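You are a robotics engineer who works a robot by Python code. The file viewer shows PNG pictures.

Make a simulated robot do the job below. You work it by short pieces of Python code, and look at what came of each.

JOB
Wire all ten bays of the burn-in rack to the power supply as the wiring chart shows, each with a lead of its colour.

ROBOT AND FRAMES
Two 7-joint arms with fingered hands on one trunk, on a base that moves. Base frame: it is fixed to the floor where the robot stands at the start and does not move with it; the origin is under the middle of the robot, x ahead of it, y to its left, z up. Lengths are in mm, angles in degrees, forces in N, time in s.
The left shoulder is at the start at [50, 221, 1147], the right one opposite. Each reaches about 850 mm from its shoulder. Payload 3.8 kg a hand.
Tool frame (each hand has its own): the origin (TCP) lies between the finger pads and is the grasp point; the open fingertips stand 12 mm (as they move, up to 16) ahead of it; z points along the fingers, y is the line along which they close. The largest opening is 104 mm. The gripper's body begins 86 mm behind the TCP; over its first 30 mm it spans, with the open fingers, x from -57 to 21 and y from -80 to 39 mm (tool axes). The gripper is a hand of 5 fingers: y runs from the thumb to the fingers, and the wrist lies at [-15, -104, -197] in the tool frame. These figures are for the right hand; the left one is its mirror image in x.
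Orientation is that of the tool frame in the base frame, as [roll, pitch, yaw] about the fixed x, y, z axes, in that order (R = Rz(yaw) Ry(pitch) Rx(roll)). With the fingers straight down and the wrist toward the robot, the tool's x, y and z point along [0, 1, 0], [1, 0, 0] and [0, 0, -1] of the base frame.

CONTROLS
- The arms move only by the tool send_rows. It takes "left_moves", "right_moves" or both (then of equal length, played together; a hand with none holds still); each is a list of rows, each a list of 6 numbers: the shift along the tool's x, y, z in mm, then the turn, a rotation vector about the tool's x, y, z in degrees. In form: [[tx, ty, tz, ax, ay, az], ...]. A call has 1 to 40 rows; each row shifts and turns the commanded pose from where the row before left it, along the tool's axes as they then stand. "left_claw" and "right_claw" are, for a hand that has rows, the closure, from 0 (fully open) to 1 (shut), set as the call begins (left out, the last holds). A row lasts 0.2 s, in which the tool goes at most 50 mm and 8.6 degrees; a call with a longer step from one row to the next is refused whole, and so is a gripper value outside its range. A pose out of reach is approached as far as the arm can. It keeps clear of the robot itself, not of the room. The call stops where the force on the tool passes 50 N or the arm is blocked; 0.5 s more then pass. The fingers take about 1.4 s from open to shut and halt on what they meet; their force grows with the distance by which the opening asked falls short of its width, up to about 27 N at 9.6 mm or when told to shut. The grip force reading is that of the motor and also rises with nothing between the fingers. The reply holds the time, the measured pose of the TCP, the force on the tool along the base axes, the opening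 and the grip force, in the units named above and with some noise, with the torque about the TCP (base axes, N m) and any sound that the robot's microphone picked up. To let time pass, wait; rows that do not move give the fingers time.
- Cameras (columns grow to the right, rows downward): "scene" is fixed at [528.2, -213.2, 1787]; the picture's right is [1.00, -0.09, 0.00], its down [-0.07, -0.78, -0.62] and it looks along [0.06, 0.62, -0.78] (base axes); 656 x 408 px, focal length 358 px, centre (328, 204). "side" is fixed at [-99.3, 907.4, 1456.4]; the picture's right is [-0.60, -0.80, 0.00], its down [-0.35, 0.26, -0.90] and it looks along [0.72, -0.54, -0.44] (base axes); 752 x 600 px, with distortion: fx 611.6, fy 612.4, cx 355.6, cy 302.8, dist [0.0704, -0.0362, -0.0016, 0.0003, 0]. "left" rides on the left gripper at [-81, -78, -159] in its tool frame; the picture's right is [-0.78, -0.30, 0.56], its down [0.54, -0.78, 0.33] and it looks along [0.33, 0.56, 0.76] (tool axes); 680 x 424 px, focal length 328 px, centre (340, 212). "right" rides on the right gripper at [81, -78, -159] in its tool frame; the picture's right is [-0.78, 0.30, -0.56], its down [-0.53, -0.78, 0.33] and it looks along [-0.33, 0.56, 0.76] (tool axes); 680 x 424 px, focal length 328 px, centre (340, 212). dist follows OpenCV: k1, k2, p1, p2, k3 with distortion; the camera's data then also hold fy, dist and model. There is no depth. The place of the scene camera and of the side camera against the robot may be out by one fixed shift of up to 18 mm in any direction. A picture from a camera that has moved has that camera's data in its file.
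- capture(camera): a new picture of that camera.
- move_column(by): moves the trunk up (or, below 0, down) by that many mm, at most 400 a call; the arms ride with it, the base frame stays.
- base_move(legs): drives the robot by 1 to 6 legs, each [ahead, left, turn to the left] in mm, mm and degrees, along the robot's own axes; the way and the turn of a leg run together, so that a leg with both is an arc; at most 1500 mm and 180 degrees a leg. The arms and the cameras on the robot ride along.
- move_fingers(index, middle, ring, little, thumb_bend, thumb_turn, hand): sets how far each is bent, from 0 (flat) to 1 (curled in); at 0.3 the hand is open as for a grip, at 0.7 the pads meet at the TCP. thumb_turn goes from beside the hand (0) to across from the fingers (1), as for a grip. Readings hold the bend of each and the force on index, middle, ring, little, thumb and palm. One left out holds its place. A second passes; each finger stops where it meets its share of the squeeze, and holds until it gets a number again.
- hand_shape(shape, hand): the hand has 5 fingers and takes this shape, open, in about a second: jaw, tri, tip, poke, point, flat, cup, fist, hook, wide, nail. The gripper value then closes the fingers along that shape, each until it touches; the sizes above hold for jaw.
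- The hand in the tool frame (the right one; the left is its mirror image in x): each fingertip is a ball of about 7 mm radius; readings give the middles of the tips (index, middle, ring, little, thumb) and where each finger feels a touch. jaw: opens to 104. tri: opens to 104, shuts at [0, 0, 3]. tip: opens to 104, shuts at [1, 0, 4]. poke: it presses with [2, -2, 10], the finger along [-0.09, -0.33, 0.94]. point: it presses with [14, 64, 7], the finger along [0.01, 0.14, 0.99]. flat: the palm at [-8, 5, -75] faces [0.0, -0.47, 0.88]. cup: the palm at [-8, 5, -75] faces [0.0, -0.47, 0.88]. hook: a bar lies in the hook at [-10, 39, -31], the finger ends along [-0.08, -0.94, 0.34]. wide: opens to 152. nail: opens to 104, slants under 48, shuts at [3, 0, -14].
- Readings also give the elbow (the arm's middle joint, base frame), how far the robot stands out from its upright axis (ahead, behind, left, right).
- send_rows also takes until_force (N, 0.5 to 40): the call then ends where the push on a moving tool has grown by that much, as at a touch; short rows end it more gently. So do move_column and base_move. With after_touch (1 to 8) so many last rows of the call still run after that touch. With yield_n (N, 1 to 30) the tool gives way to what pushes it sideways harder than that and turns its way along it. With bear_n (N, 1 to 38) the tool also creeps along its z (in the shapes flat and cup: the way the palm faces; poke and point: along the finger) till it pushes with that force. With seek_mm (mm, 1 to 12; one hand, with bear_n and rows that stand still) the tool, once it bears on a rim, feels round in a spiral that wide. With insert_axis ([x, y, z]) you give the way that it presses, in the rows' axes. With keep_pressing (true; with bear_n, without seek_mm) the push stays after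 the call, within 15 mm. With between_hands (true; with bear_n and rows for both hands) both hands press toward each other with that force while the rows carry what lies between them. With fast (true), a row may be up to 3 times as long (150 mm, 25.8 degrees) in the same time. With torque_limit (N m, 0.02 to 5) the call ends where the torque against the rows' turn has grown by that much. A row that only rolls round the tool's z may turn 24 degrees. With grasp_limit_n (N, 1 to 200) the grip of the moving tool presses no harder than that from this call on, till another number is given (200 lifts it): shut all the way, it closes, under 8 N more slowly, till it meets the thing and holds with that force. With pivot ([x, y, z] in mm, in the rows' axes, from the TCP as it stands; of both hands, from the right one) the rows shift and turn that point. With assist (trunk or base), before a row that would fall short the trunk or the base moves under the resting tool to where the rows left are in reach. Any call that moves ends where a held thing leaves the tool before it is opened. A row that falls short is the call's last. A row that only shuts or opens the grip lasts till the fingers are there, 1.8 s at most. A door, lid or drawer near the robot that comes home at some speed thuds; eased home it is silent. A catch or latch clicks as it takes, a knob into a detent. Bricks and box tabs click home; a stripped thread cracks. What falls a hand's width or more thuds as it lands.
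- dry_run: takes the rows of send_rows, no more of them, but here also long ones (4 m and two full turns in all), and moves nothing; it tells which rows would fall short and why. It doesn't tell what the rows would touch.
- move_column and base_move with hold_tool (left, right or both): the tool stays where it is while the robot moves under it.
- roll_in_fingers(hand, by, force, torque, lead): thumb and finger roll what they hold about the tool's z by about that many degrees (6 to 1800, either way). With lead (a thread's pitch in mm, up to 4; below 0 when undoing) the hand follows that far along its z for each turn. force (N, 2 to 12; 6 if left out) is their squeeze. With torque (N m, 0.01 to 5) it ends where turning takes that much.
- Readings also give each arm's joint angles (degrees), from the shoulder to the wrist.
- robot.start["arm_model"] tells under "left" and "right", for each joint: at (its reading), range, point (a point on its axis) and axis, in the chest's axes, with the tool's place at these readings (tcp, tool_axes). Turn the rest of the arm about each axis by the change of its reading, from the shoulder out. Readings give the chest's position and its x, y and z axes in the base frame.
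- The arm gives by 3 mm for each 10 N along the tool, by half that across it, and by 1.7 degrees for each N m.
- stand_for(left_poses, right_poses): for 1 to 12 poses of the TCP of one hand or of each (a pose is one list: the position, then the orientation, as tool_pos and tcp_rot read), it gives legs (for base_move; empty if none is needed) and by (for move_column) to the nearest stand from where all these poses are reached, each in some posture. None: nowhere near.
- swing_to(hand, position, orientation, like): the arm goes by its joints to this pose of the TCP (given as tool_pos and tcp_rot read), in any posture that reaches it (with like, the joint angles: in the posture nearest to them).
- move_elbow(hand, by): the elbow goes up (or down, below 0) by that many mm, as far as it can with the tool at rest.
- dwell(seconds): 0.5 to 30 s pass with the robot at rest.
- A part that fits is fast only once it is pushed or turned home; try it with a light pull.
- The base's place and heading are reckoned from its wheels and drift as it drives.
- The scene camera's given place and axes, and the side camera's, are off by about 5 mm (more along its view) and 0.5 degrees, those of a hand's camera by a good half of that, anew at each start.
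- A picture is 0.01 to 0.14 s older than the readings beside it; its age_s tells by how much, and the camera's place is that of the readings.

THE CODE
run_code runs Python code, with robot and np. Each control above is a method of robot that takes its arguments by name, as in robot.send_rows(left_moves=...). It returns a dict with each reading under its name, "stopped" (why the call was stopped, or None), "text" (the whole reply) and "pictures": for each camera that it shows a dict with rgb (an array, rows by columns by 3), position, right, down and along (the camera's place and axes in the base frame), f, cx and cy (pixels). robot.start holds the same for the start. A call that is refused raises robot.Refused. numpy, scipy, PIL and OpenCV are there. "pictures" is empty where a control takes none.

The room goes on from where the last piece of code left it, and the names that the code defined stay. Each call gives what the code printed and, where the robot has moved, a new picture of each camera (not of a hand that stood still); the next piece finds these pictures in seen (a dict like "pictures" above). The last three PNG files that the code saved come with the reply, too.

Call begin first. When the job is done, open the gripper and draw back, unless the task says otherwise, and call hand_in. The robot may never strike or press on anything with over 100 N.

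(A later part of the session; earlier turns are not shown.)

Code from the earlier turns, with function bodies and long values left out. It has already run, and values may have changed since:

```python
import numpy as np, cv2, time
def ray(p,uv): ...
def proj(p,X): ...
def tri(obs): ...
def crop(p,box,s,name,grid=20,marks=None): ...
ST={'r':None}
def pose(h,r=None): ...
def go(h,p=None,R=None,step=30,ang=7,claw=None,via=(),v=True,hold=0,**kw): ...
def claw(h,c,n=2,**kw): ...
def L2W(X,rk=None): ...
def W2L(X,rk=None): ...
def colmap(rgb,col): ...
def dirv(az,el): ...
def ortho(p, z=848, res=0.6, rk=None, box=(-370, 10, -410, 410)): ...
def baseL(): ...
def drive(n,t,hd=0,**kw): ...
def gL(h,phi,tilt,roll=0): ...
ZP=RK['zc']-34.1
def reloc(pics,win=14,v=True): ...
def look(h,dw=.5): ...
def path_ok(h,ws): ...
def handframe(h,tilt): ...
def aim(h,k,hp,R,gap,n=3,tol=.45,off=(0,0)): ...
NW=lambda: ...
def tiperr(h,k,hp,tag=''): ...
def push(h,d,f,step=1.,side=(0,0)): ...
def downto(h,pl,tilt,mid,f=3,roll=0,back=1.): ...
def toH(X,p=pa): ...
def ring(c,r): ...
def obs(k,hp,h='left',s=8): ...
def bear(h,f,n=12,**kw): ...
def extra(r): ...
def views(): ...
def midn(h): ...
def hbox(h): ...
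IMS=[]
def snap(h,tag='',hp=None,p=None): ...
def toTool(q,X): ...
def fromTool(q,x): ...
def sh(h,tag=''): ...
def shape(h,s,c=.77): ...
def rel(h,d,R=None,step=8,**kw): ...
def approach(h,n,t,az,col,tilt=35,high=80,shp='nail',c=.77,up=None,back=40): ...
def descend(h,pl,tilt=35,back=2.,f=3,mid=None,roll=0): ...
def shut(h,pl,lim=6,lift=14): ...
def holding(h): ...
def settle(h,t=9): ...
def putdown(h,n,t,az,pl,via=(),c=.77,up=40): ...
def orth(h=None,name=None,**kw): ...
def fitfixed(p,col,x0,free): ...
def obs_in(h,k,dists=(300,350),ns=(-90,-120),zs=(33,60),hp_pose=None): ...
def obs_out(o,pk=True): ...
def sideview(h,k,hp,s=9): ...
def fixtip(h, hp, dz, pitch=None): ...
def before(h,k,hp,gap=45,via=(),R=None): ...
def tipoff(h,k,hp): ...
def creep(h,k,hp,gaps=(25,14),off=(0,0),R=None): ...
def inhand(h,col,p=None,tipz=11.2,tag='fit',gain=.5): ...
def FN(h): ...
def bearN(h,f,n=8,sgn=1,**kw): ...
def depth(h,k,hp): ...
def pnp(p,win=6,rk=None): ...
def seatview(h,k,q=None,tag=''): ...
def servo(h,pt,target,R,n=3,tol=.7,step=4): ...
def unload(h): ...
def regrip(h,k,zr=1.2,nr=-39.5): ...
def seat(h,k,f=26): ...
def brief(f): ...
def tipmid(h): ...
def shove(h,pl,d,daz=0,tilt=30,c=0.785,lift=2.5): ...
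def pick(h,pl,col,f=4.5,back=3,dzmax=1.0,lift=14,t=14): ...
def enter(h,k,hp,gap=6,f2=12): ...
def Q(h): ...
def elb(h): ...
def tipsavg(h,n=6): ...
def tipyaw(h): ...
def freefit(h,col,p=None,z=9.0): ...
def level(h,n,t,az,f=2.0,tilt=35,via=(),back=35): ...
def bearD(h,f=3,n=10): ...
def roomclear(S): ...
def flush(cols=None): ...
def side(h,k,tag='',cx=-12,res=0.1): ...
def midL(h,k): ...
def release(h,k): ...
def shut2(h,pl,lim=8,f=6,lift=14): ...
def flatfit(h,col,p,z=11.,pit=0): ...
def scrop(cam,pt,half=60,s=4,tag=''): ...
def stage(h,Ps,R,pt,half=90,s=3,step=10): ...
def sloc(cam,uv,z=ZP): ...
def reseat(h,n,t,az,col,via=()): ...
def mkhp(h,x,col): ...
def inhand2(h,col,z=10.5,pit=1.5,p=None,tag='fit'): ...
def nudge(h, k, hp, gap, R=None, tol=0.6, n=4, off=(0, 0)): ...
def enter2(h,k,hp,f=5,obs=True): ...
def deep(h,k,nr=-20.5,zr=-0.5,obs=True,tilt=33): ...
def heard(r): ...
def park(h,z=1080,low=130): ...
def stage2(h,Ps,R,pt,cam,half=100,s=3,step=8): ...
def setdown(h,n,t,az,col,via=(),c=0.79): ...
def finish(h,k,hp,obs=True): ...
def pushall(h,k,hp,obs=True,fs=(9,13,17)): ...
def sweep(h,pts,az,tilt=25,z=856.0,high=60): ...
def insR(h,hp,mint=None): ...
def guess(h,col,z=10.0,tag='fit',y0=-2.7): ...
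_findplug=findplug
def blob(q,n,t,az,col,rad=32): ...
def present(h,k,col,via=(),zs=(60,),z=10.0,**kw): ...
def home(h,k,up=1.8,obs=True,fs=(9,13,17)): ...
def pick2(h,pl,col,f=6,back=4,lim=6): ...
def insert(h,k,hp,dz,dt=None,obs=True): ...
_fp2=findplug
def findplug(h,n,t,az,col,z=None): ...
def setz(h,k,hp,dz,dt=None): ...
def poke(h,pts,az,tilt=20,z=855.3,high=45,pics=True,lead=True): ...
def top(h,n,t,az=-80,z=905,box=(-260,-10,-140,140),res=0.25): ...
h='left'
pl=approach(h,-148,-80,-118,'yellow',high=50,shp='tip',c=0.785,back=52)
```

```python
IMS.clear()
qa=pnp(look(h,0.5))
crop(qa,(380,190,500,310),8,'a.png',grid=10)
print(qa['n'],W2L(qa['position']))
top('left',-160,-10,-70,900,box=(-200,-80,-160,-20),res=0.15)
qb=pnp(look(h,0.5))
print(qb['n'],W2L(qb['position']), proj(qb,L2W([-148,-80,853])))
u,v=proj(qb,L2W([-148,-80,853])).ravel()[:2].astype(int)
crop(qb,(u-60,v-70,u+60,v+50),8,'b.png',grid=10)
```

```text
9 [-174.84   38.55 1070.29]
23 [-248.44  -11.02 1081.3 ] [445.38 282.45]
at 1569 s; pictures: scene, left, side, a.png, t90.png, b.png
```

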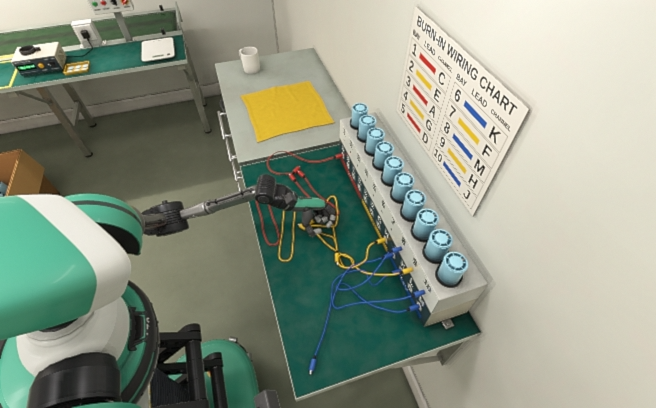

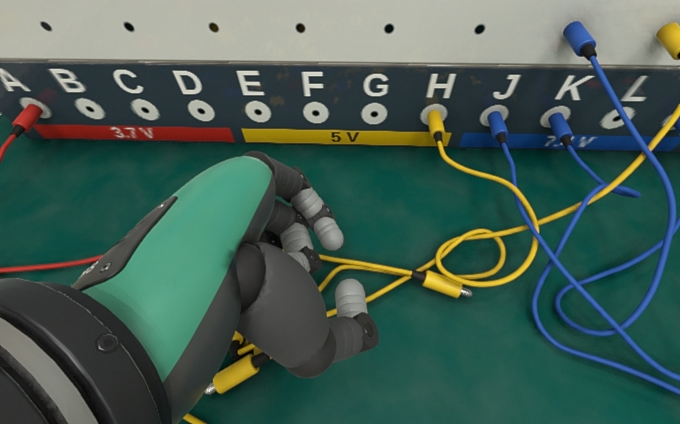

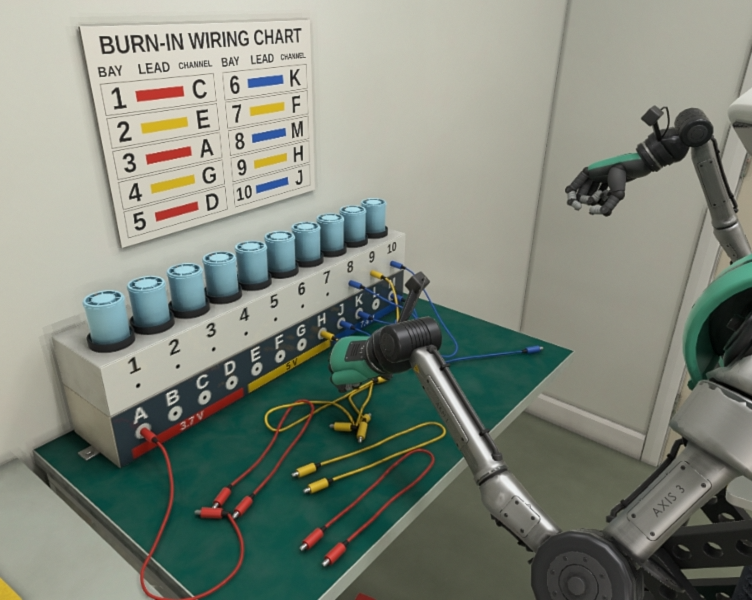

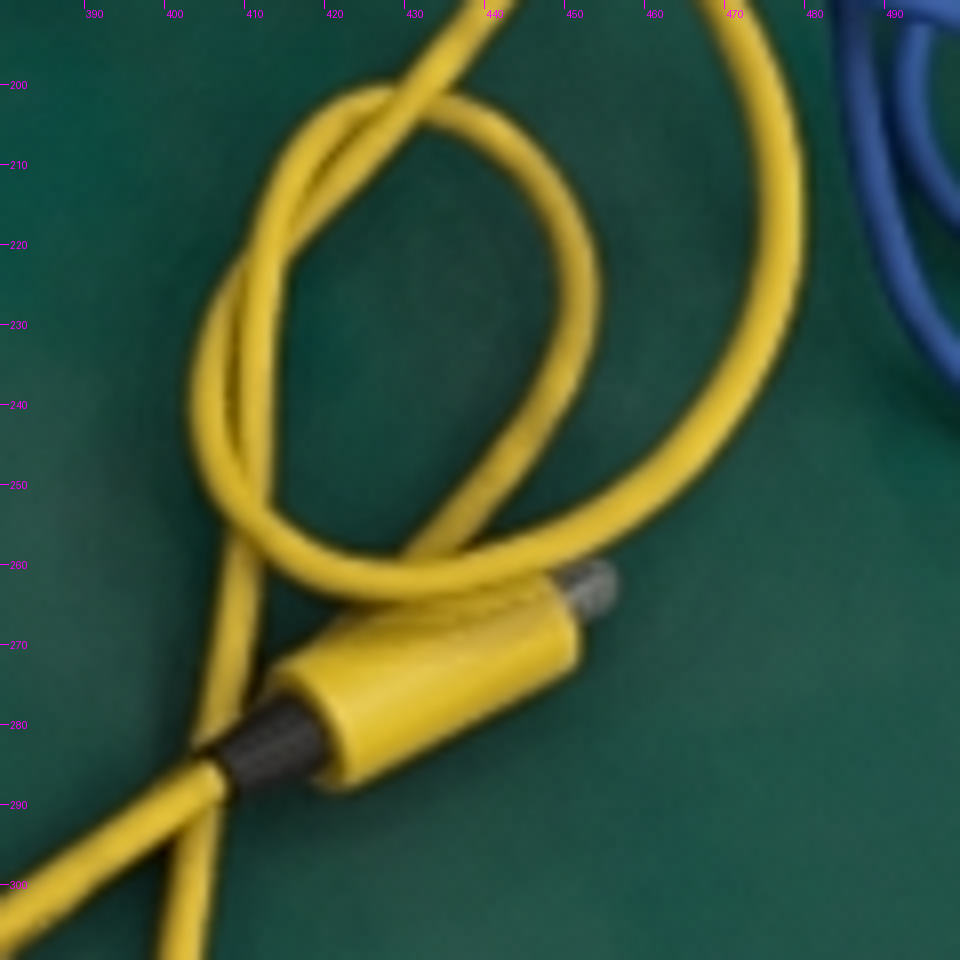

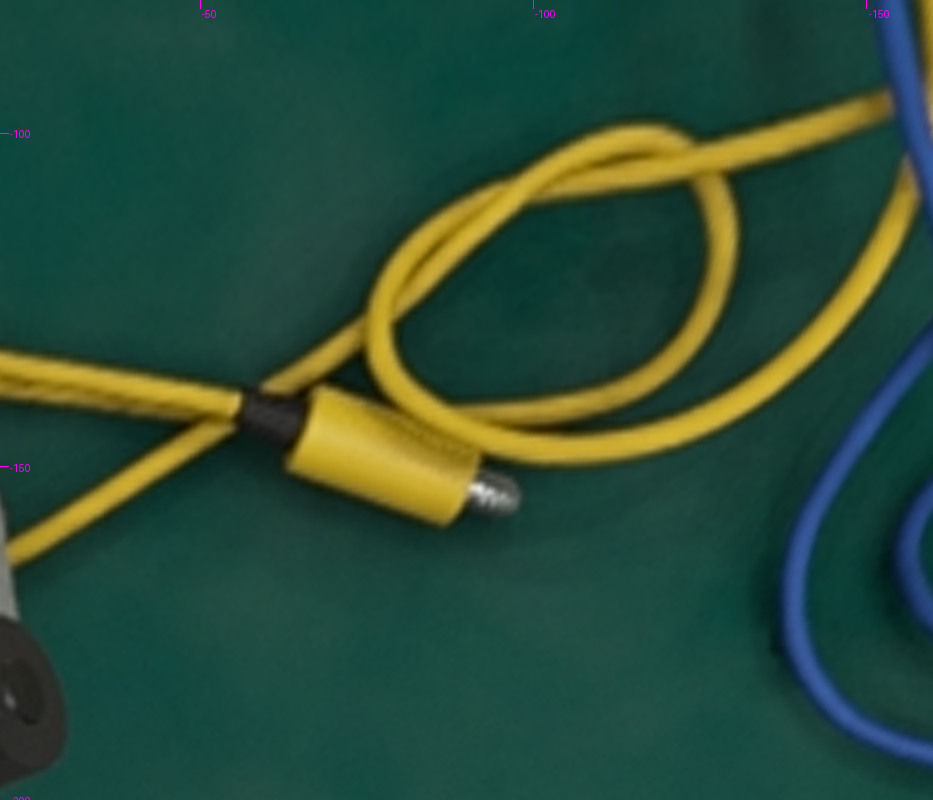

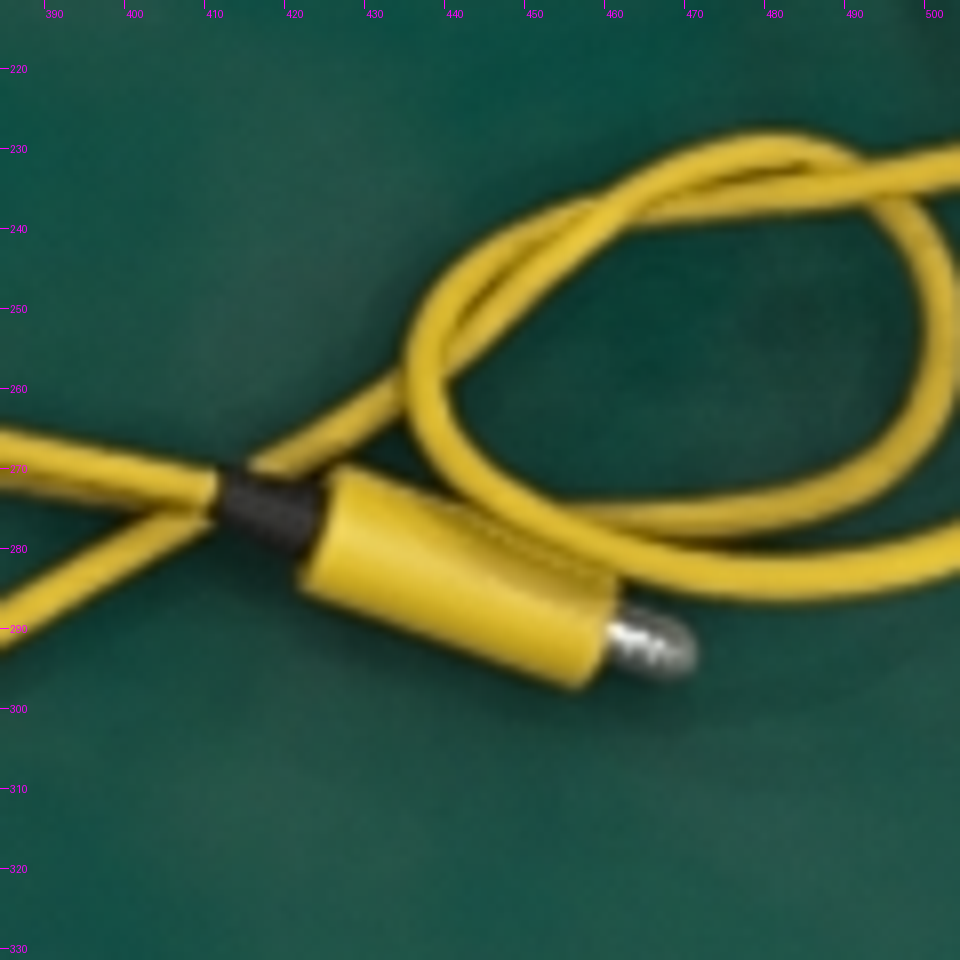

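```python
def T2(a,b): 
    r=tri([(qa,a),(qb,b)])
    X=r[0] if isinstance(r,tuple) else r
    return W2L(X).round(1), (np.round(r[1],2) if isinstance(r,tuple) else '')
print(T2((406.5,286.5),(411.5,273.3)),T2((418.5,280),(424.5,277.5)),T2((454,262.5),(469,292.5)))
def curve3(ca,cb):
    ca=np.array(ca,float);cb=np.array(cb,float)
    s=np.linspace(0,len(cb)-1,200); cbb=np.c_[np.interp(s,range(len(cb)),cb[:,0]),np.interp(s,range(len(cb)),cb[:,1])]
    for a in ca:
        da=ray(qa,a); 
        if isinstance(da,tuple): da=da[1]
        best=None
        for b in cbb:
            db=ray(qb,b)
            if isinstance(db,tuple): db=db[1]
            M=np.c_[da,-db]; x=np.linalg.lstsq(M,qb['position']-qa['position'],rcond=None)[0]
            P1=qa['position']+x[0]*da;P2=qb['position']+x[1]*db
            e=np.linalg.norm(P1-P2)
            if best is None or e<best[0]: best=(e,W2L((P1+P2)/2))
        print(a,round(best[0],2),best[1].round(1))
curve3([(406,240),(411,253),(420,260),(430,262),(445,260),(460,253),(471,240),(477,220)],[(445,246),(438,256),(439,265),(446,273),(456,279),(470,283),(485,284),(504,281),(520,272),(532,255)])
```

```text
(array([-142.2,  -55.6,  854. ]), array([0.04, 0.04])) (array([-145.3,  -64.8,  854.7]), array([0.16, 0.16])) (array([-154.9,  -96. ,  851.8]), array([0.42, 0.42]))
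[406. 240.] 0.03 [ -76.1 -178.9  689.6]
[411. 253.] 0.03 [-129.5  -75.6  859.7]
[420. 260.] 0.0 [-137.8  -74.7  861.4]
[430. 262.] 0.09 [-143.5  -79.4  859.6]
[445. 260.] 0.04 [-155.   -63.5  900.4]
[460. 253.] 0.01 [-155.8  -92.5  871.2]
[471. 240.] 0.21 [-155.9 -105.   873.3]
[477. 220.] 0.08 [-150.2 -120.9  875.4]
at 1569 s; pictures: none, as the robot has not moved
```

```python
def pinchat(h,n,t,z,az,tilt=30,c=0.77,shp='tip',high=45):
    shape(h,shp,c)
    m=tipmid(h); R=gL(h,az,tilt)
    T=L2W([n,t,z]); G=T-R@m
    p0=pose(h)[0]
    ws=[(np.r_[p0[:2],max(p0[2],G[2]+high)],pose(h)[1]),(G+[0,0,high],R),(G+[0,0,20],R)]
    if not path_ok(h,ws+[(G,R)]): return None
    go(h,*ws[-1],via=ws[:-1],step=15,v=False,hold=1)
    q=pnp(look(h,0.5))
    e=fromTool(q,m)-T if q['n']>=4 else pose(h)[0]-G
    e[2]=0
    p0=pose(h)[0]
    print('corr',e.round(1),'lm',q['n'])
    snap(h,'above')
    r=go(h,np.r_[(p0-e)[:2],G[2]+12],R,step=4,v=False)
    r=go(h,np.r_[(p0-e)[:2],G[2]],R,step=2,v=False,until_force=3,hold=1)
    sh(h,'down'); q=pnp(look(h,0.5)); print('mid cam',W2L(fromTool(q,m)).round(1),'kin',W2L(pose(h)[0]+pose(h)[1]@m).round(1))
    snap(h,'down')
    return True
pinchat(h,-143.3,-59,857.5,-107,c=0.79)
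print(ST['r']['left_width'],ST['r']['left_fingertips'])
flush()
```

```text
corr [-1.7 -1.6  0. ] lm 8
down [-140.7  -56.   858. ] F [ 0.4  0.2 -0.2] w 22.6 g 0.1  
mid cam [-142.   -57.7  858.2] kin [-141.8  -57.5  855.2]
22.6 [[-0.4, 18.2, 3.9], [8.6, -4.4, -46.7], [24.8, -6.6, -54.7], [36.2, -8.0, -60.9], [0.1, -19.4, 2.8]]
at 1579 s; pictures: scene, left, side, v91.png
```

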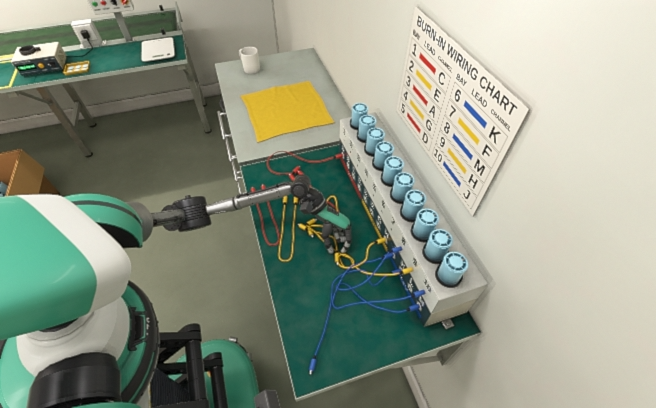

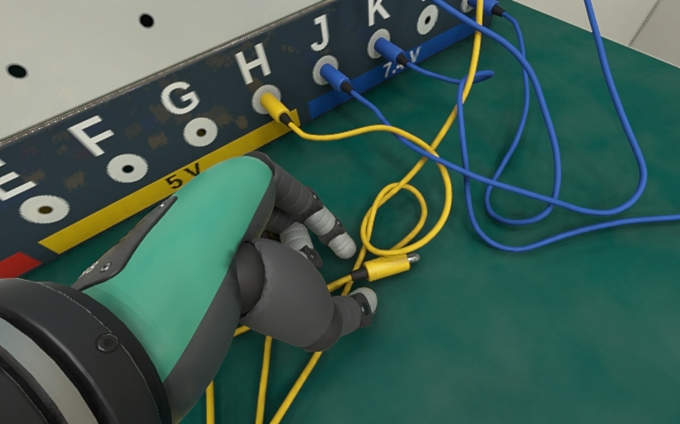

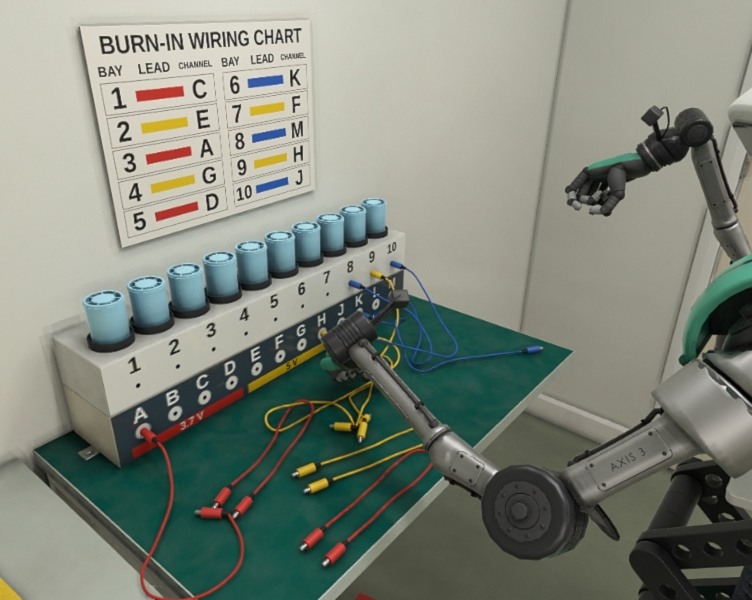

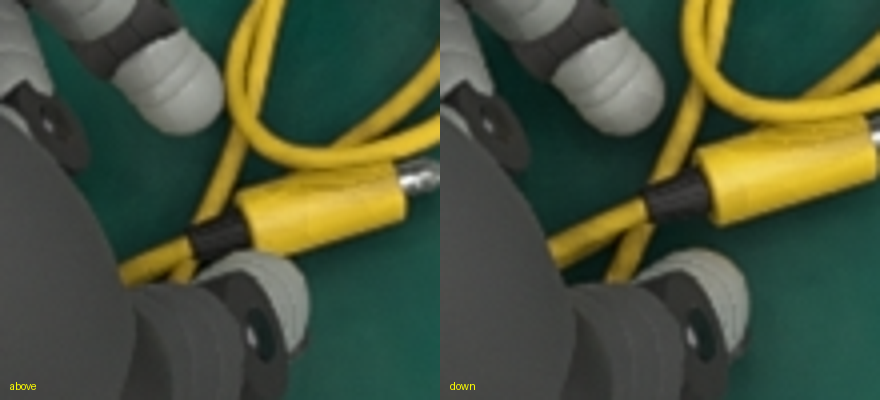

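```python
rel(h,10*dirv(-107,0)+[0,0,-1.5],step=3,until_force=2.5,hold=1); sh(h,'fw'); snap(h,'fw')
claw(h,1,8,grasp_limit_n=4); sh(h,'shut'); snap(h,'shut')
rel(h,[0,0,2],step=2,hold=1); sh(h,'up'); snap(h,'up')
flush()
```

```text
fw [-142.4  -66.1  859. ] F [ 0.4 -0.1 -0.1] w 22.6 g 0.0  
shut [-142.4  -66.   859.2] F [-0.5 -0.3  0.4] w 3.1 g 4.1 I5.3:[-1.2, -1.1, 5.2] T5.8:[1.4, -11.7, 5.8] 
up [-142.7  -66.6  860.6] F [-0.4 -0.4  0.3] w 3.1 g 4.0 I5.5:[-0.7, -0.8, 5.3] T5.4:[1.7, -12.1, 4.6]
at 1583 s; pictures: scene, left, side, v92.png
```

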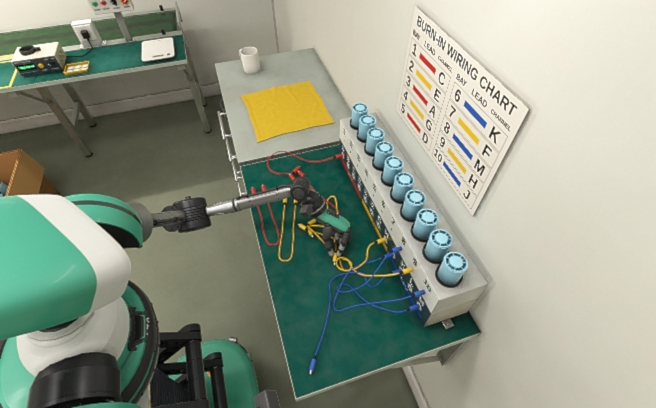

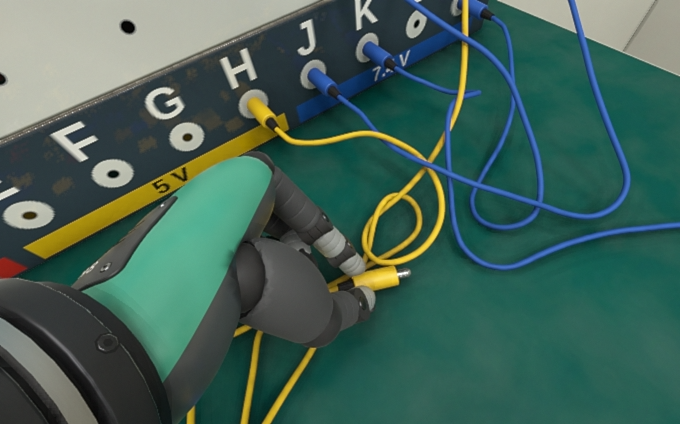

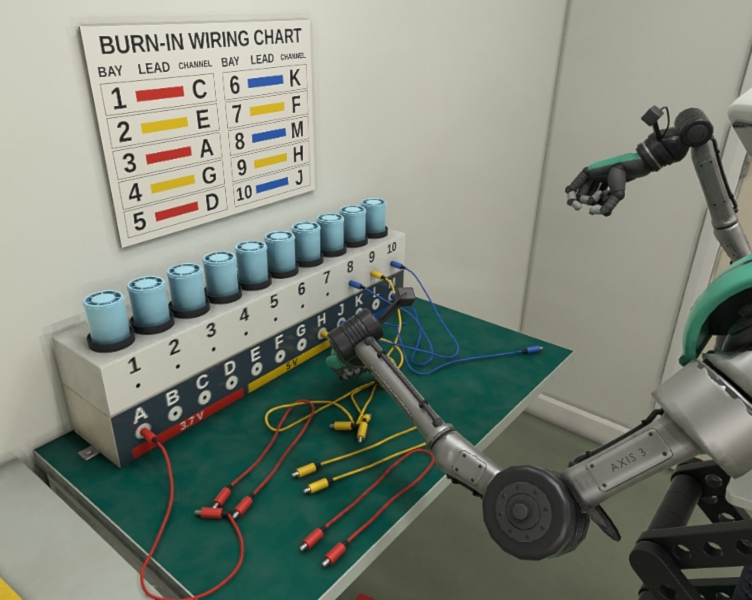

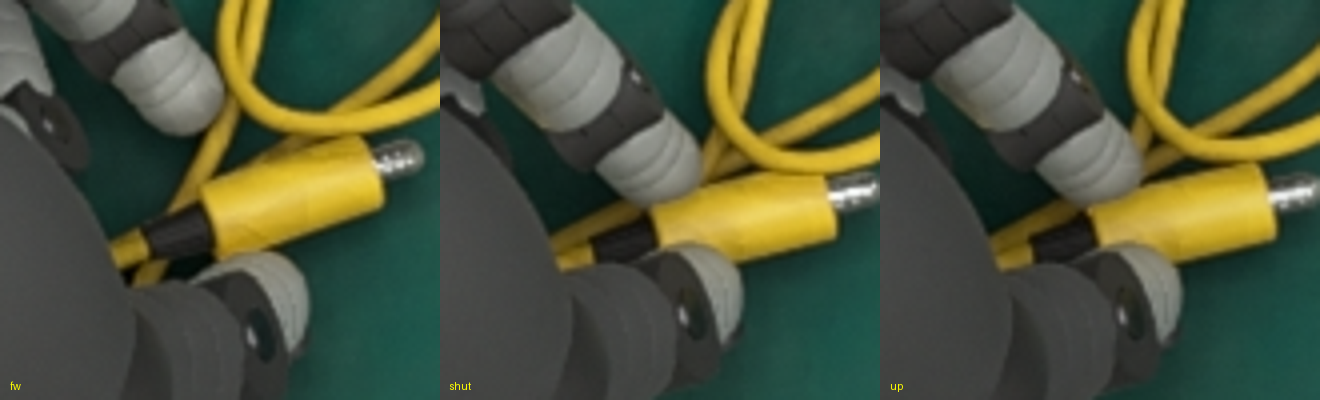

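```python
rel(h,[-20,4,0],step=4); snap(h,'a')
rel(h,[-22,6,0],step=4,hold=1); sh(h,'moved'); snap(h,'b')
rel(h,[0,0,-2.5],step=1.5,until_force=1.5,hold=1); sh(h,'dn')
claw(h,0.785,4); snap(h,'open')
rel(h,[0,0,12],step=3); rel(h,[0,0,20],step=8)
pl=approach(h,-190,-66,-108,'yellow',high=25)
flush()
```

```text
moved [-185.4  -55.4  860.3] F [-0.6  0.9  0.2] w 3.1 g 4.3 I5.6:[0.1, -0.9, 5.4] T5.5:[1.7, -11.6, 5.1] 
left at [555.  372.7 858.6] err [ 0.3 -0.7  0.8] 0.0 F [-0.9, -1.0, 2.1] w 3.3 STOP stopped in row 3 (left hand): the force on the tool changed by as much as was asked; the commanded pose now lies on the row's line, as far along as the tool got
dn [-185.3  -56.2  858.6] F [-1.2 -0.7  2.1] w 3.3 g 4.3 I5.7:[-0.8, -0.8, 4.2] T6.4:[1.9, -13.4, 6.5] stopped in row 3 (left hand): the force on the tool changed by as much
q [ 35.  36. -13.  90.  75. -72.   5.] elbow [-556.  164.  946.]
plug [-173.7  -67.3  853. ] az -187.7 lm 10 rep [ 0.1  1.  -0.3] rms 0.772
BAD FIT
plug [-180.6  -60.9  853. ] az -47.9 lm 9 rep [ 1.1  0.4 -1.5] rms 0.771
BAD FIT
at 1600 s; pictures: scene, left, side, v93.png
```

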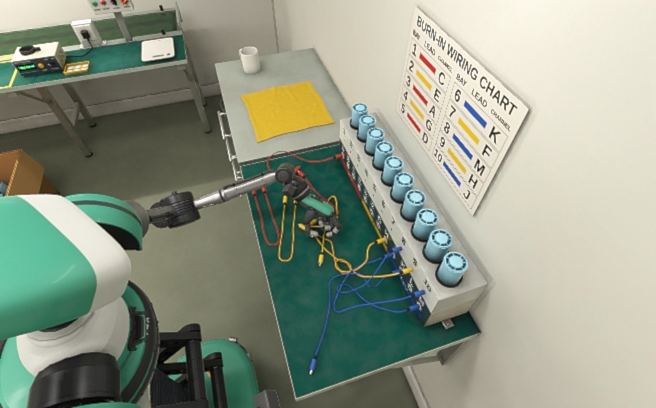

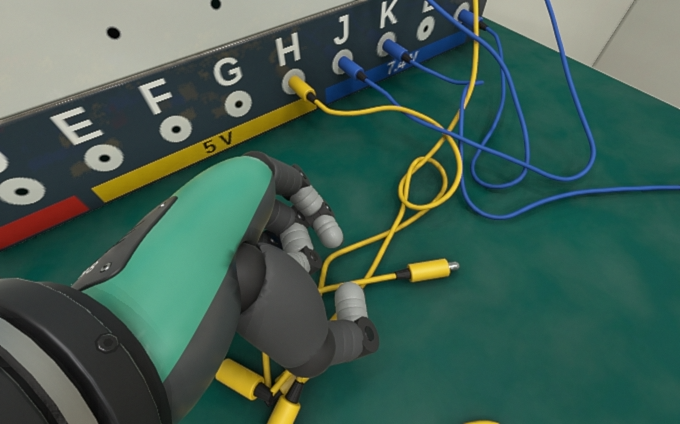

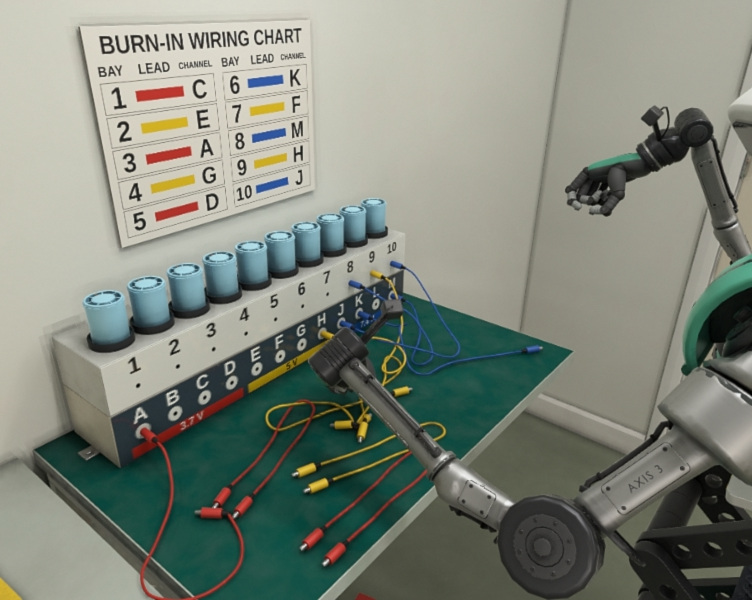

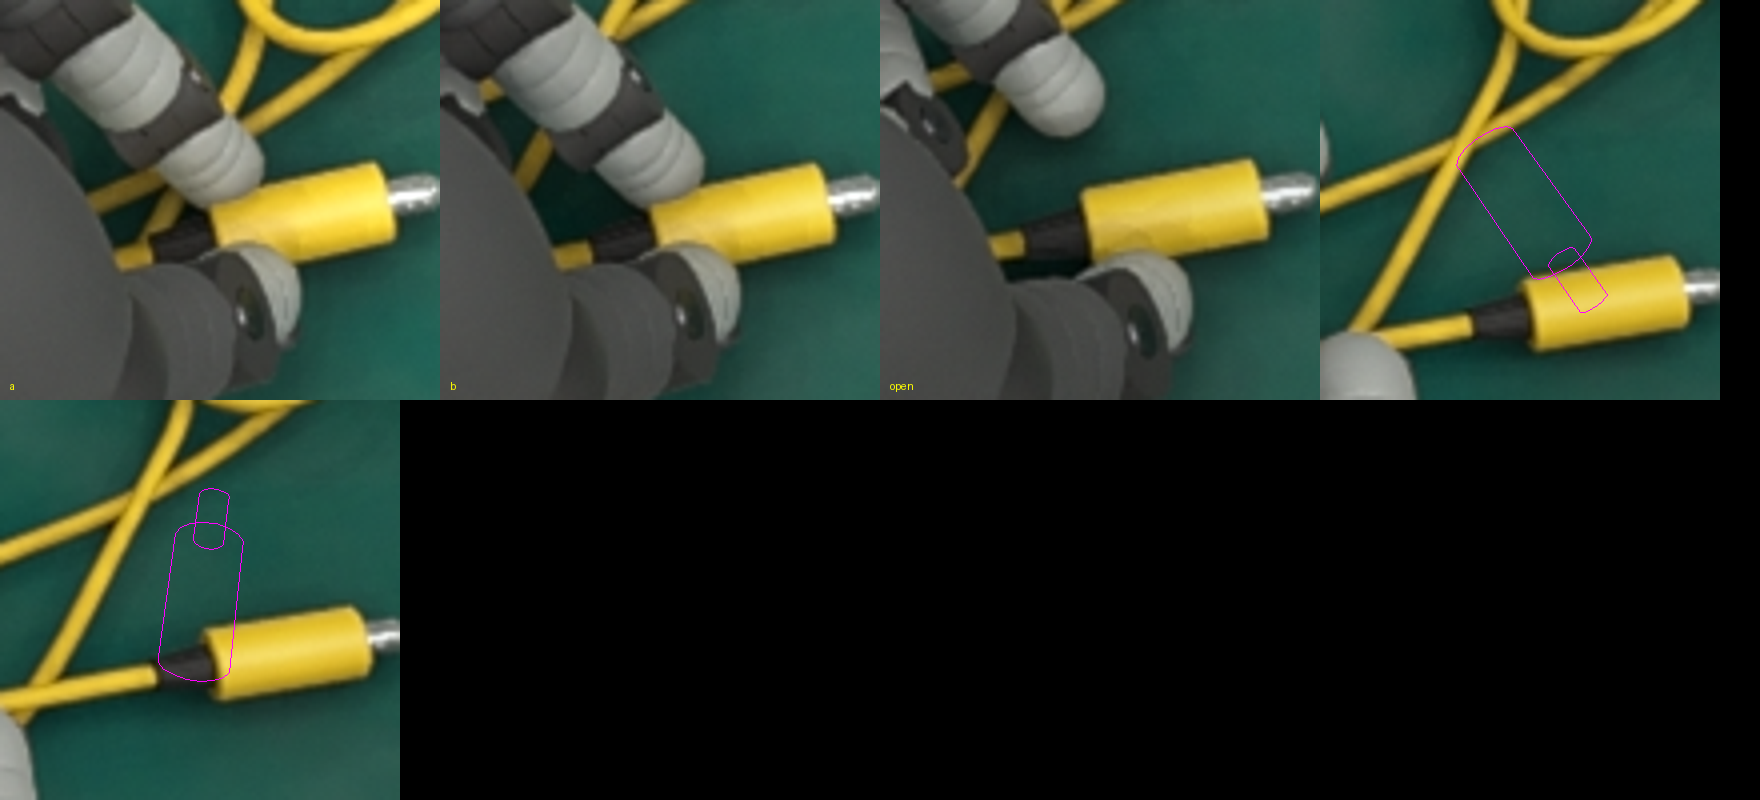

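```python
brief(blob); brief(_findplug); brief(colmap); brief(ortho)
import cv2
def blob(q,n,t,az,col,rad=34):
    res=0.5; R_=rad+22
    ns=np.arange(-R_,R_,res)+n; ts=np.arange(-R_,R_,res)+t
    NN,TT=np.meshgrid(ns,ts,indexing='ij')
    O=L2W([0,0,ZP]); ex=L2W([1,0,ZP])-O; ey=L2W([0,1,ZP])-O
    P=O+NN[...,None]*ex+TT[...,None]*ey
    uv=np.asarray(proj(q,P.reshape(-1,3)))[:,:2].reshape(NN.shape+(2,)).astype(np.float32)
    im=cv2.remap(q['rgb'],uv[...,0],uv[...,1],cv2.INTER_LINEAR).astype(float)
    r,g,b=im[...,0],im[...,1],im[...,2]
    m={'yellow':(r-b>60)&(g-b>45),'red':(r-g>45)&(r-b>45),'blue':(b-r>35)&(b-g>20)}[col].astype(np.uint8)
    m=cv2.morphologyEx(m,cv2.MORPH_OPEN,cv2.getStructuringElement(cv2.MORPH_ELLIPSE,(19,19)))
    N,lab=cv2.connectedComponents(m); best=None
    for i in range(1,N):
        s=lab==i; a=s.sum()*res*res
        if a<170: continue
        X=np.c_[NN[s],TT[s]]; c=X.mean(0); d=np.hypot(*(c-[n,t]))
        if d>rad: continue
        w,V=np.linalg.eigh(np.cov(X.T)); A_=np.degrees(np.arctan2(V[1,1],V[0,1]))
        A_=az+((A_-az+90)%180-90)
        if best is None or d<best[0]: best=(d,c[0],c[1],A_,a)
    if best: print('blob',np.round(best,1))
    return best
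pl=findplug(h,-195,-68,-115,'yellow')
flush()
```

```text
## blob (q, n, t, az, col, rad=32)
0.5 ->res, n; 60 - n 60 + t 60 - t 60 + B4 ->box; np .meshgrid np .arange box 0 [] box 1 [] res (3) np .arange box 2 [] box 3 [] res (3) 'ij' ('indexing',) (3) unpack_seq ->N, T; L2W np .stack N .ravel (0) T .ravel (0) np .full N .size ZP (2) B3 1 (2) (1) ->X; proj q, X (2) .reshape N .shape (2,) + (1) .astype np .float32 (1) ->uv; colmap q 'rgb' [] col (2) .astype np .float32 (1) ->cm; cv2 .remap cm, uv (Ellipsis, 0) [] uv (Ellipsis, 1) [] cv2 .INTER_LINEAR (4) ->m, m; 0.45 max 0.5 np .percentile m 99 (2) (2) * > .astype np .uint8 (1) ->m; cv2 .morphologyEx m cv2 .MORPH_OPEN cv2 .getStructuringElement cv2 .MORPH_ELLIPSE (17, 17) (2) (3) ->m; cv2 .connectedComponents m (1) unpack_seq ->k, lab; None ->best; range 1 k (2) get_iter for_iter ->i; np .stack N, lab i == [] T, lab i == [] B2 1 (2) ->P; P .mean 0 (1) ->c; np .hypot c 0 [] n - c 1 [] t - (2) ->d; len P (1) res * res * 150 bool(<) ?TRUE d rad bool(>) ?FALSE jump_backw np .linalg .eigh np .cov P .T (1) (1) unpack_seq ->w; ->v; np .degrees np .arctan2 v (1, 1) [] v (0, 1) [] (2) (1) ->a; az a az - 90 + 180 % 90 - + ->a; best ?NONE d best 0 [] bool(<) ?TRUE jump_backw d c 0 [] c 1 [] a len P (1) res * res * B5 ->best; jump_backw end_for ; best return_val
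## findplug (h, n, t, az, col, z=None)
pnp look h (1) (1) ->q, z; ?NOT_NONE ZP jump_forwa z ->z; fitplug q B1 L2W n, t z B3 (1) az RK 'th' [] + col, z 4 ('z', 'it') (6) ->f; f ?NOT_NONE print 'plug not seen' (1) ; return_con rep q, f 'c' [] (2) f 'cr' ->; W2L f 'c' [] (1) f 'L' ->; f 'az' [] RK 'th' [] - f 'azL' ->; q, f 'q' ->; print 'plug' f 'L' [] .round 1 (1) 'az' round f 'azL' [] 1 (2) 'lm' q 'n' [] 'rep' f 'cr' [] f 'c' [] - .round 1 (1) 'rms' round f 'rms' [] 3 (2) (10) ; IMS .append drawplug q, f 50 4 ('pad', 's') (4) (1) ; f return_val
## colmap (rgb, col)
rgb .astype np .float32 (1) ->f, f; (Ellipsis, 0) [] f (Ellipsis, 1) [] f (Ellipsis, 2) [] ->B, G; ->R; col 'y' bool(==) ?FALSE np .minimum R, G 1.2 * (2) B - 15 + 120.0 / return_val col 'r' bool(==) ?FALSE R np .maximum G, B (2) - 30 + 130.0 / G 0.6 R * 25 + < R 70 < | * return_val B, G - 6 + 56.0 / return_val
## ortho (p, z=848, res=0.6, rk=None, box=(-370, 10, -410, 410))
rk copy to_bool ?TRUE ; RK ->rk; Rz rk 'th' [] (1) ->R; L2W box 0 [] box 1 [] + 2 / box 2 [] box 3 [] + 2 / z B3 rk (2) ->o; int box 3 [] box 2 [] - res / (1) ->nu; int box 1 [] box 0 [] - res / (1) ->nv; Image .fromarray rectify p, o R None None B2 1 B2 [] unary_nega R None None B2 0 B2 [] unary_nega nu, nv res (7) (1) ->im; ImageDraw .Draw im (1) ->d; range -400 401 50 (3) get_iter for_iter ->t, box; 3 [] t - res / ->X, d; .line X 0 X 8 B4 (255, 0, 255) ('fill',) (2) ; d .text X 2 + 8 B2 str t (1) (255, 0, 255) ('fill',) (3) ; jump_backw end_for ; range -400 1 50 (3) get_iter for_iter ->n, box; 1 [] n - res / ->Y, d; .line 0 Y 8 Y B4 (255, 0, 255) ('fill',) (2) ; d .text 10 Y 5 - B2 str n (1) (255, 0, 255) ('fill',) (3) ; jump_backw end_for ; im return_val
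blob [   2.  -196.6  -66.8 -114.8  338. ]
plug [-177.7  -72.7  853. ] az -154.4 lm 9 rep [ 1.1  0.3 -1.5] rms 0.765
BAD FIT
blob [   1.9 -196.7  -67.1 -115.3  333.2]
plug [-179.7  -76.7  853. ] az -54.8 lm 9 rep [ 1.1  0.6 -0.5] rms 0.758
BAD FIT
at 1602 s; pictures: scene, left, side, v94.png
```

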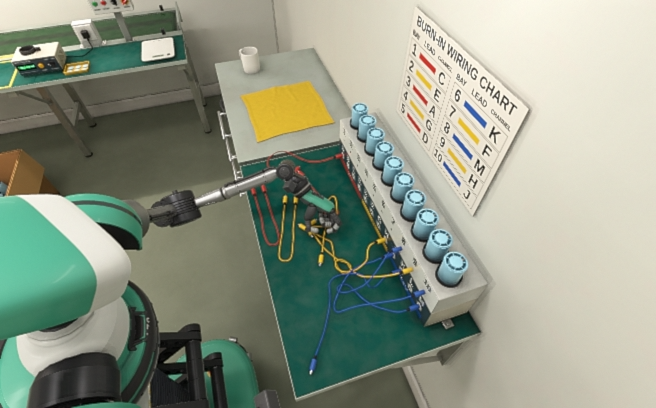

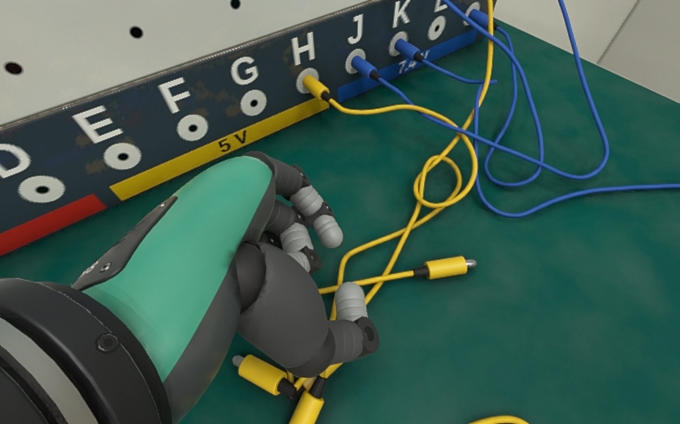

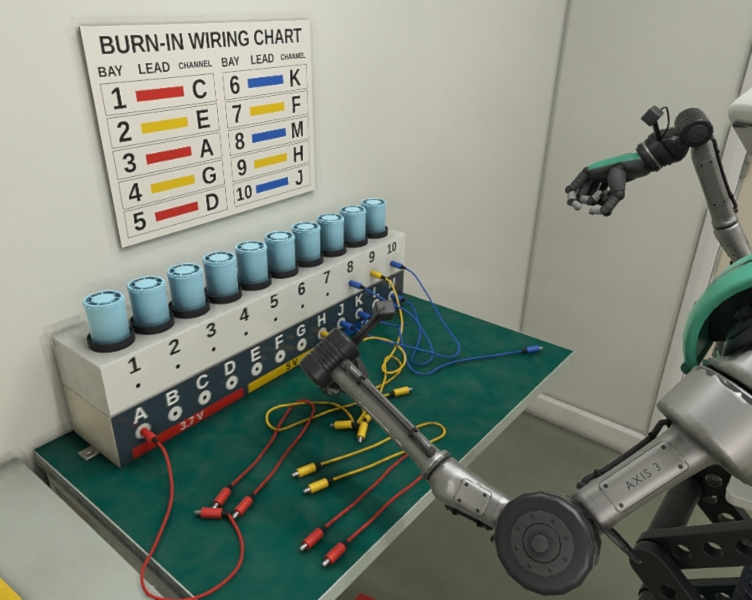

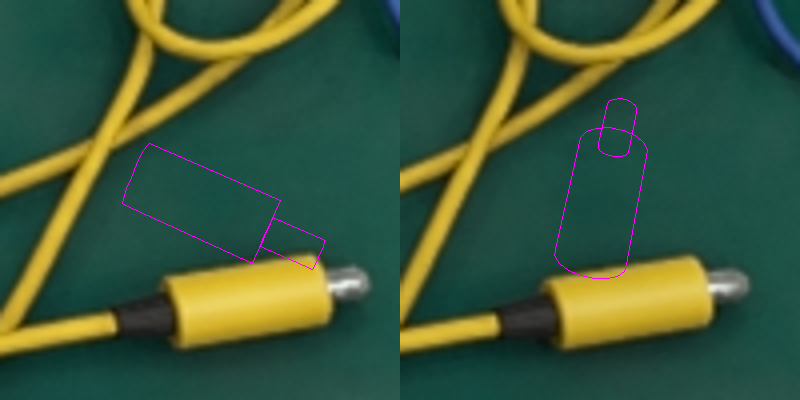

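```python
_blob=blob
def blob(q,n,t,az,col,rad=34): return _blob(q,n,t,az,{'y':'yellow','r':'red','b':'blue'}[col[0]],rad)
pl=approach(h,-196.6,-67,-115,'y',high=0)
if pl: hp=pick2(h,pl,'y')
flush()
```

```text
q [ 39.  35. -15.  85.  78. -77.  -2.] elbow [-540.  160.  956.]
blob [   0.4 -196.5  -66.6 -115.3  322.5]
plug [-196.4  -66.1  853. ] az -115.8 lm 8 rep [ 1.   0.2 -0.7] rms 0.066
down [-195.3  -69.6  841.3] F [0.3 1.  6.1] w 24.0 g 0.0  
plug from pinch (along,left,up) [ 2.5 -0.8 -2.3] lm 0 dz -0.2
shut [-193.6  -68.8  841.7] F [ 1.5 -1.   4.3] w 5.2 g 5.7 I7.6:[-2.9, 3.9, -9.6] T6.2:[-2.0, -6.8, -11.7] 
lift [-194.7  -68.5  853.9] F [ 0.2 -0.4  0.5] w 4.8 g 3.7 I3.5:[-2.2, 2.0, -10.8] T3.3:[-1.3, -8.1, -12.3] 
   flat yaw -2.5 -> pitch 2.9 w 4.8
inhand [-3.5 -3.4 10.  -4.4  2.9] tip [17.9 -5.1 11.1] 0.159
at 1616 s; pictures: scene, left, side, v95.png
```

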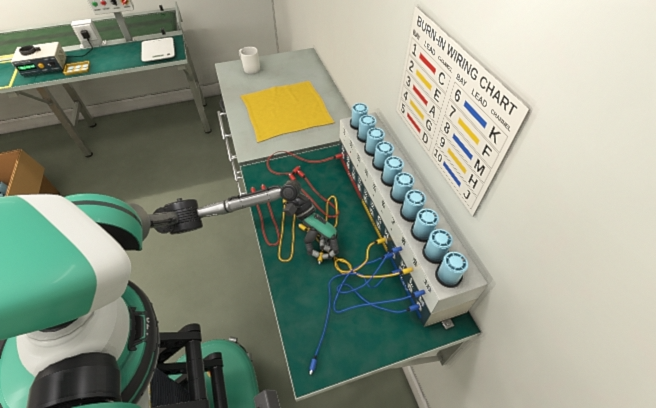

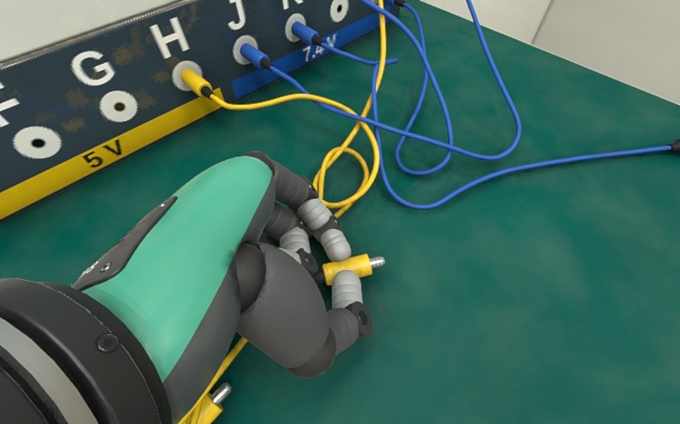

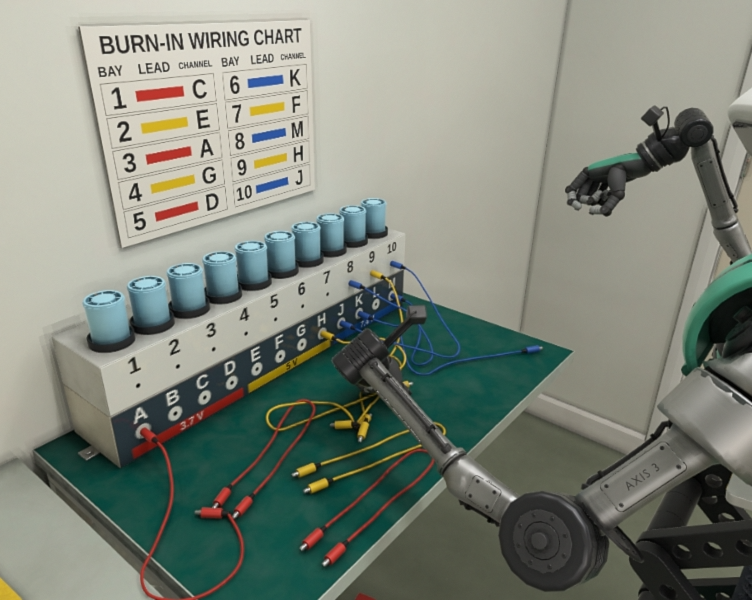

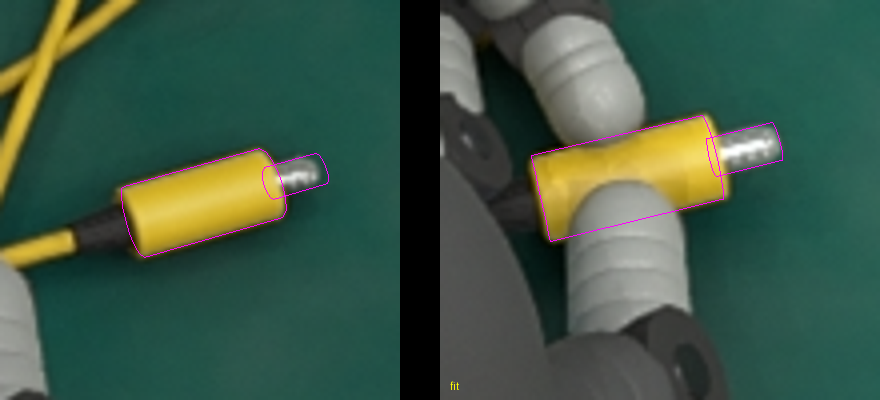

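```python
brief(before); brief(drive); brief(obs_in)
ws=[(L2W([-185,-60,880]),gL(h,-105,34)),(L2W([-160,-45,890]),gL(h,-70,33))]
if path_ok(h,ws): go(h,*ws[-1],via=ws[:-1],step=9,ang=4,v=False)
sh(h,'turned')
drive(-732,-385,hold_tool='left')
reloc([look('left'),look('right')])
sh(h,'driven'); print(baseL(),Q('left'),Q('right'))
hp=guess(h,'y')
flush()
```

```text
## before (h, k, hp, gap=45, via=(), R=None)
R ?NOT_NONE insR h, hp (2) jump_forwa R ->R; sock k (1) R, hp 'tip' [] @ - NW (0) gap * - ->P; list via (1) P B0 (0, 0, 6) list_exten + NW (0) 10 * - R B2 P, R B2 B2 + ->ws; path_ok h, ws (2) to_bool ?TRUE return_con go h B1 ws -1 [] list_exten (6) ws None -1 binary_sli 12 4 False 1 ('via', 'step', 'ang', 'v', 'hold') B5 (1) ->r; sh h 'before' (2) ; extra r (1) ; print 'q' A r, h '_joint angles' + [] (1) .round (0) 'elbow' W2L r, h '_elbow' + [] (1) .round (0) (4) ; r 'stopped' [] to_bool unary_not copy to_bool ?FALSE ; holding h (1) return_val
## drive (n, t, hd=0, **kw)
W2B L2W n, t 0 B3 (1) (1) ->X; RK 'th' [] hd + base (0) 2 [] - ->dh; B0 ->legs; abs dh (1) 1.5 bool(>) ?FALSE legs .append 0 0 float dh (1) B3 (1) ; Rz dh unary_nega (1) X @ ->X; legs .append float X 0 [] (1) float X 1 [] (1) 0 B3 (1) ; upd robot .base_move () 'legs' legs B1 kw dict_merge (1) (1) ->r; print 'base' baseL (0) r 'stopped' [] (3) ; r return_val
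## obs_in (h, k, dists=(300, 350), ns=(-90, -120), zs=(33, 60), hp_pose=None)
other h (1) ->o; SG h [] ->s; sock_local k (1) ->S; sock k (1) NW (0) 15 * - ->tgt; pose h (1) unpack_seq ->pL, RL; np .r_ cursph h (1) hsph h, pL NW (0) -15 W2L pL (1) 0 [] - * + RL (3) B2 [] ->O; ST 'r' [] o '_joint angles' + [] ->sv; QOBS ST 'r' [] o '_joint angles' + ->; viewposes o, ns get_iter n d z swap B0 swap get_iter for_iter ->n, dists; get_iter get_iter for_iter ->d, zs; get_iter get_iter for_iter ->z; L2W n, S 1 [] s, d * - S 2 [] z + B3 (1) list_appen jump_backw end_for ; jump_backw end_for ; jump_backw end_for ; swap ->z; ->d; ->n; tgt B0 ((130, 310), (150, 200), (80, 250)) list_exten 0 28 O ('pix', 'top', 'minclear', 'osph') (7) ->V; sv ST 'r' [] o '_joint angles' + ->; V to_bool ?TRUE print 'no view' (1) ; return_con V 0 [] ->v; print 'view' v 7 [] .round (0) v 3 [] .round (0) 'm' round v 4 [] (1) 'cl' round v 5 [] (1) (7) ; v 1 [] Rz RK 'th' [] (1) -80 s unary_nega 170 * 130 B3 @ + ->pv; ik o pv v 2 [] v 3 [] (4) unpack_seq ->q1; ->e; upd robot .swing_to o pv get_iter x swap B0 swap get_iter for_iter ->x; float x (1) list_appen jump_backw end_for ; swap ->x; rpy v 2 [] (1) get_iter x swap B0 swap get_iter for_iter ->x; float x (1) list_appen jump_backw end_for ; swap ->x; q1 get_iter x swap B0 swap get_iter for_iter ->x; float x (1) list_appen jump_backw end_for ; swap ->x; ('hand', 'position', 'orientation', 'lik (4) (1) ->r; v 1 [] Rz RK 'th' [] (1) 0 s unary_nega 60 * 40 B3 @ + v 2 [] B2 v 1 [] v 2 [] B2 B2 ->ws; r 'stopped' [] to_bool ?TRUE path_ok o ws (2) to_bool ?TRUE print r 'stopped' [] (1) ; return_con go o B1 ws 1 [] list_exten (6) ws None 1 binary_sli 20 False ('via', 'step', 'v') B3 (1) ->r; pv v 2 [] B2 OBS o ->; r 'stopped' [] to_bool unary_not return_val swap ;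 swap ->z; ->d; ->n; reraise swap ; swap ->x; reraise swap ; swap ->x; reraise swap ; swap ->x; reraise
turned [-159.3  -47.6  888.9] F [-0.5 -0.2 -1. ] w 4.0 g 6.3 I5.3:[-2.4, 3.1, -9.7] T5.0:[-1.0, -7.8, -10.3] 
base [-734.09 -385.69    1.08] None
reloc [16, 4] moved [-2.29  2.51  0.19] res 0.04
driven [-161.1  -44.9  887.9] F [ 0.5 -0.6 -0.6] w 4.0 g 6.0 I5.4:[-3.1, 2.9, -9.9] T5.1:[-1.2, -7.4, -9.9] 
[-733.93 -386.26    0.89] [ 21.  45.   1. 101.  55. -63.  37.] [  29.   44.   19.  135.   63. -105.   55.]
   flat yaw 1.6 -> pitch 10.2 w 4.0
inhand [-3.  -4.  10.  -3.6 10.2] tip [18.1 -5.3 13.8] 0.164
at 1624 s; pictures: scene, right, left, side, v96.png
```

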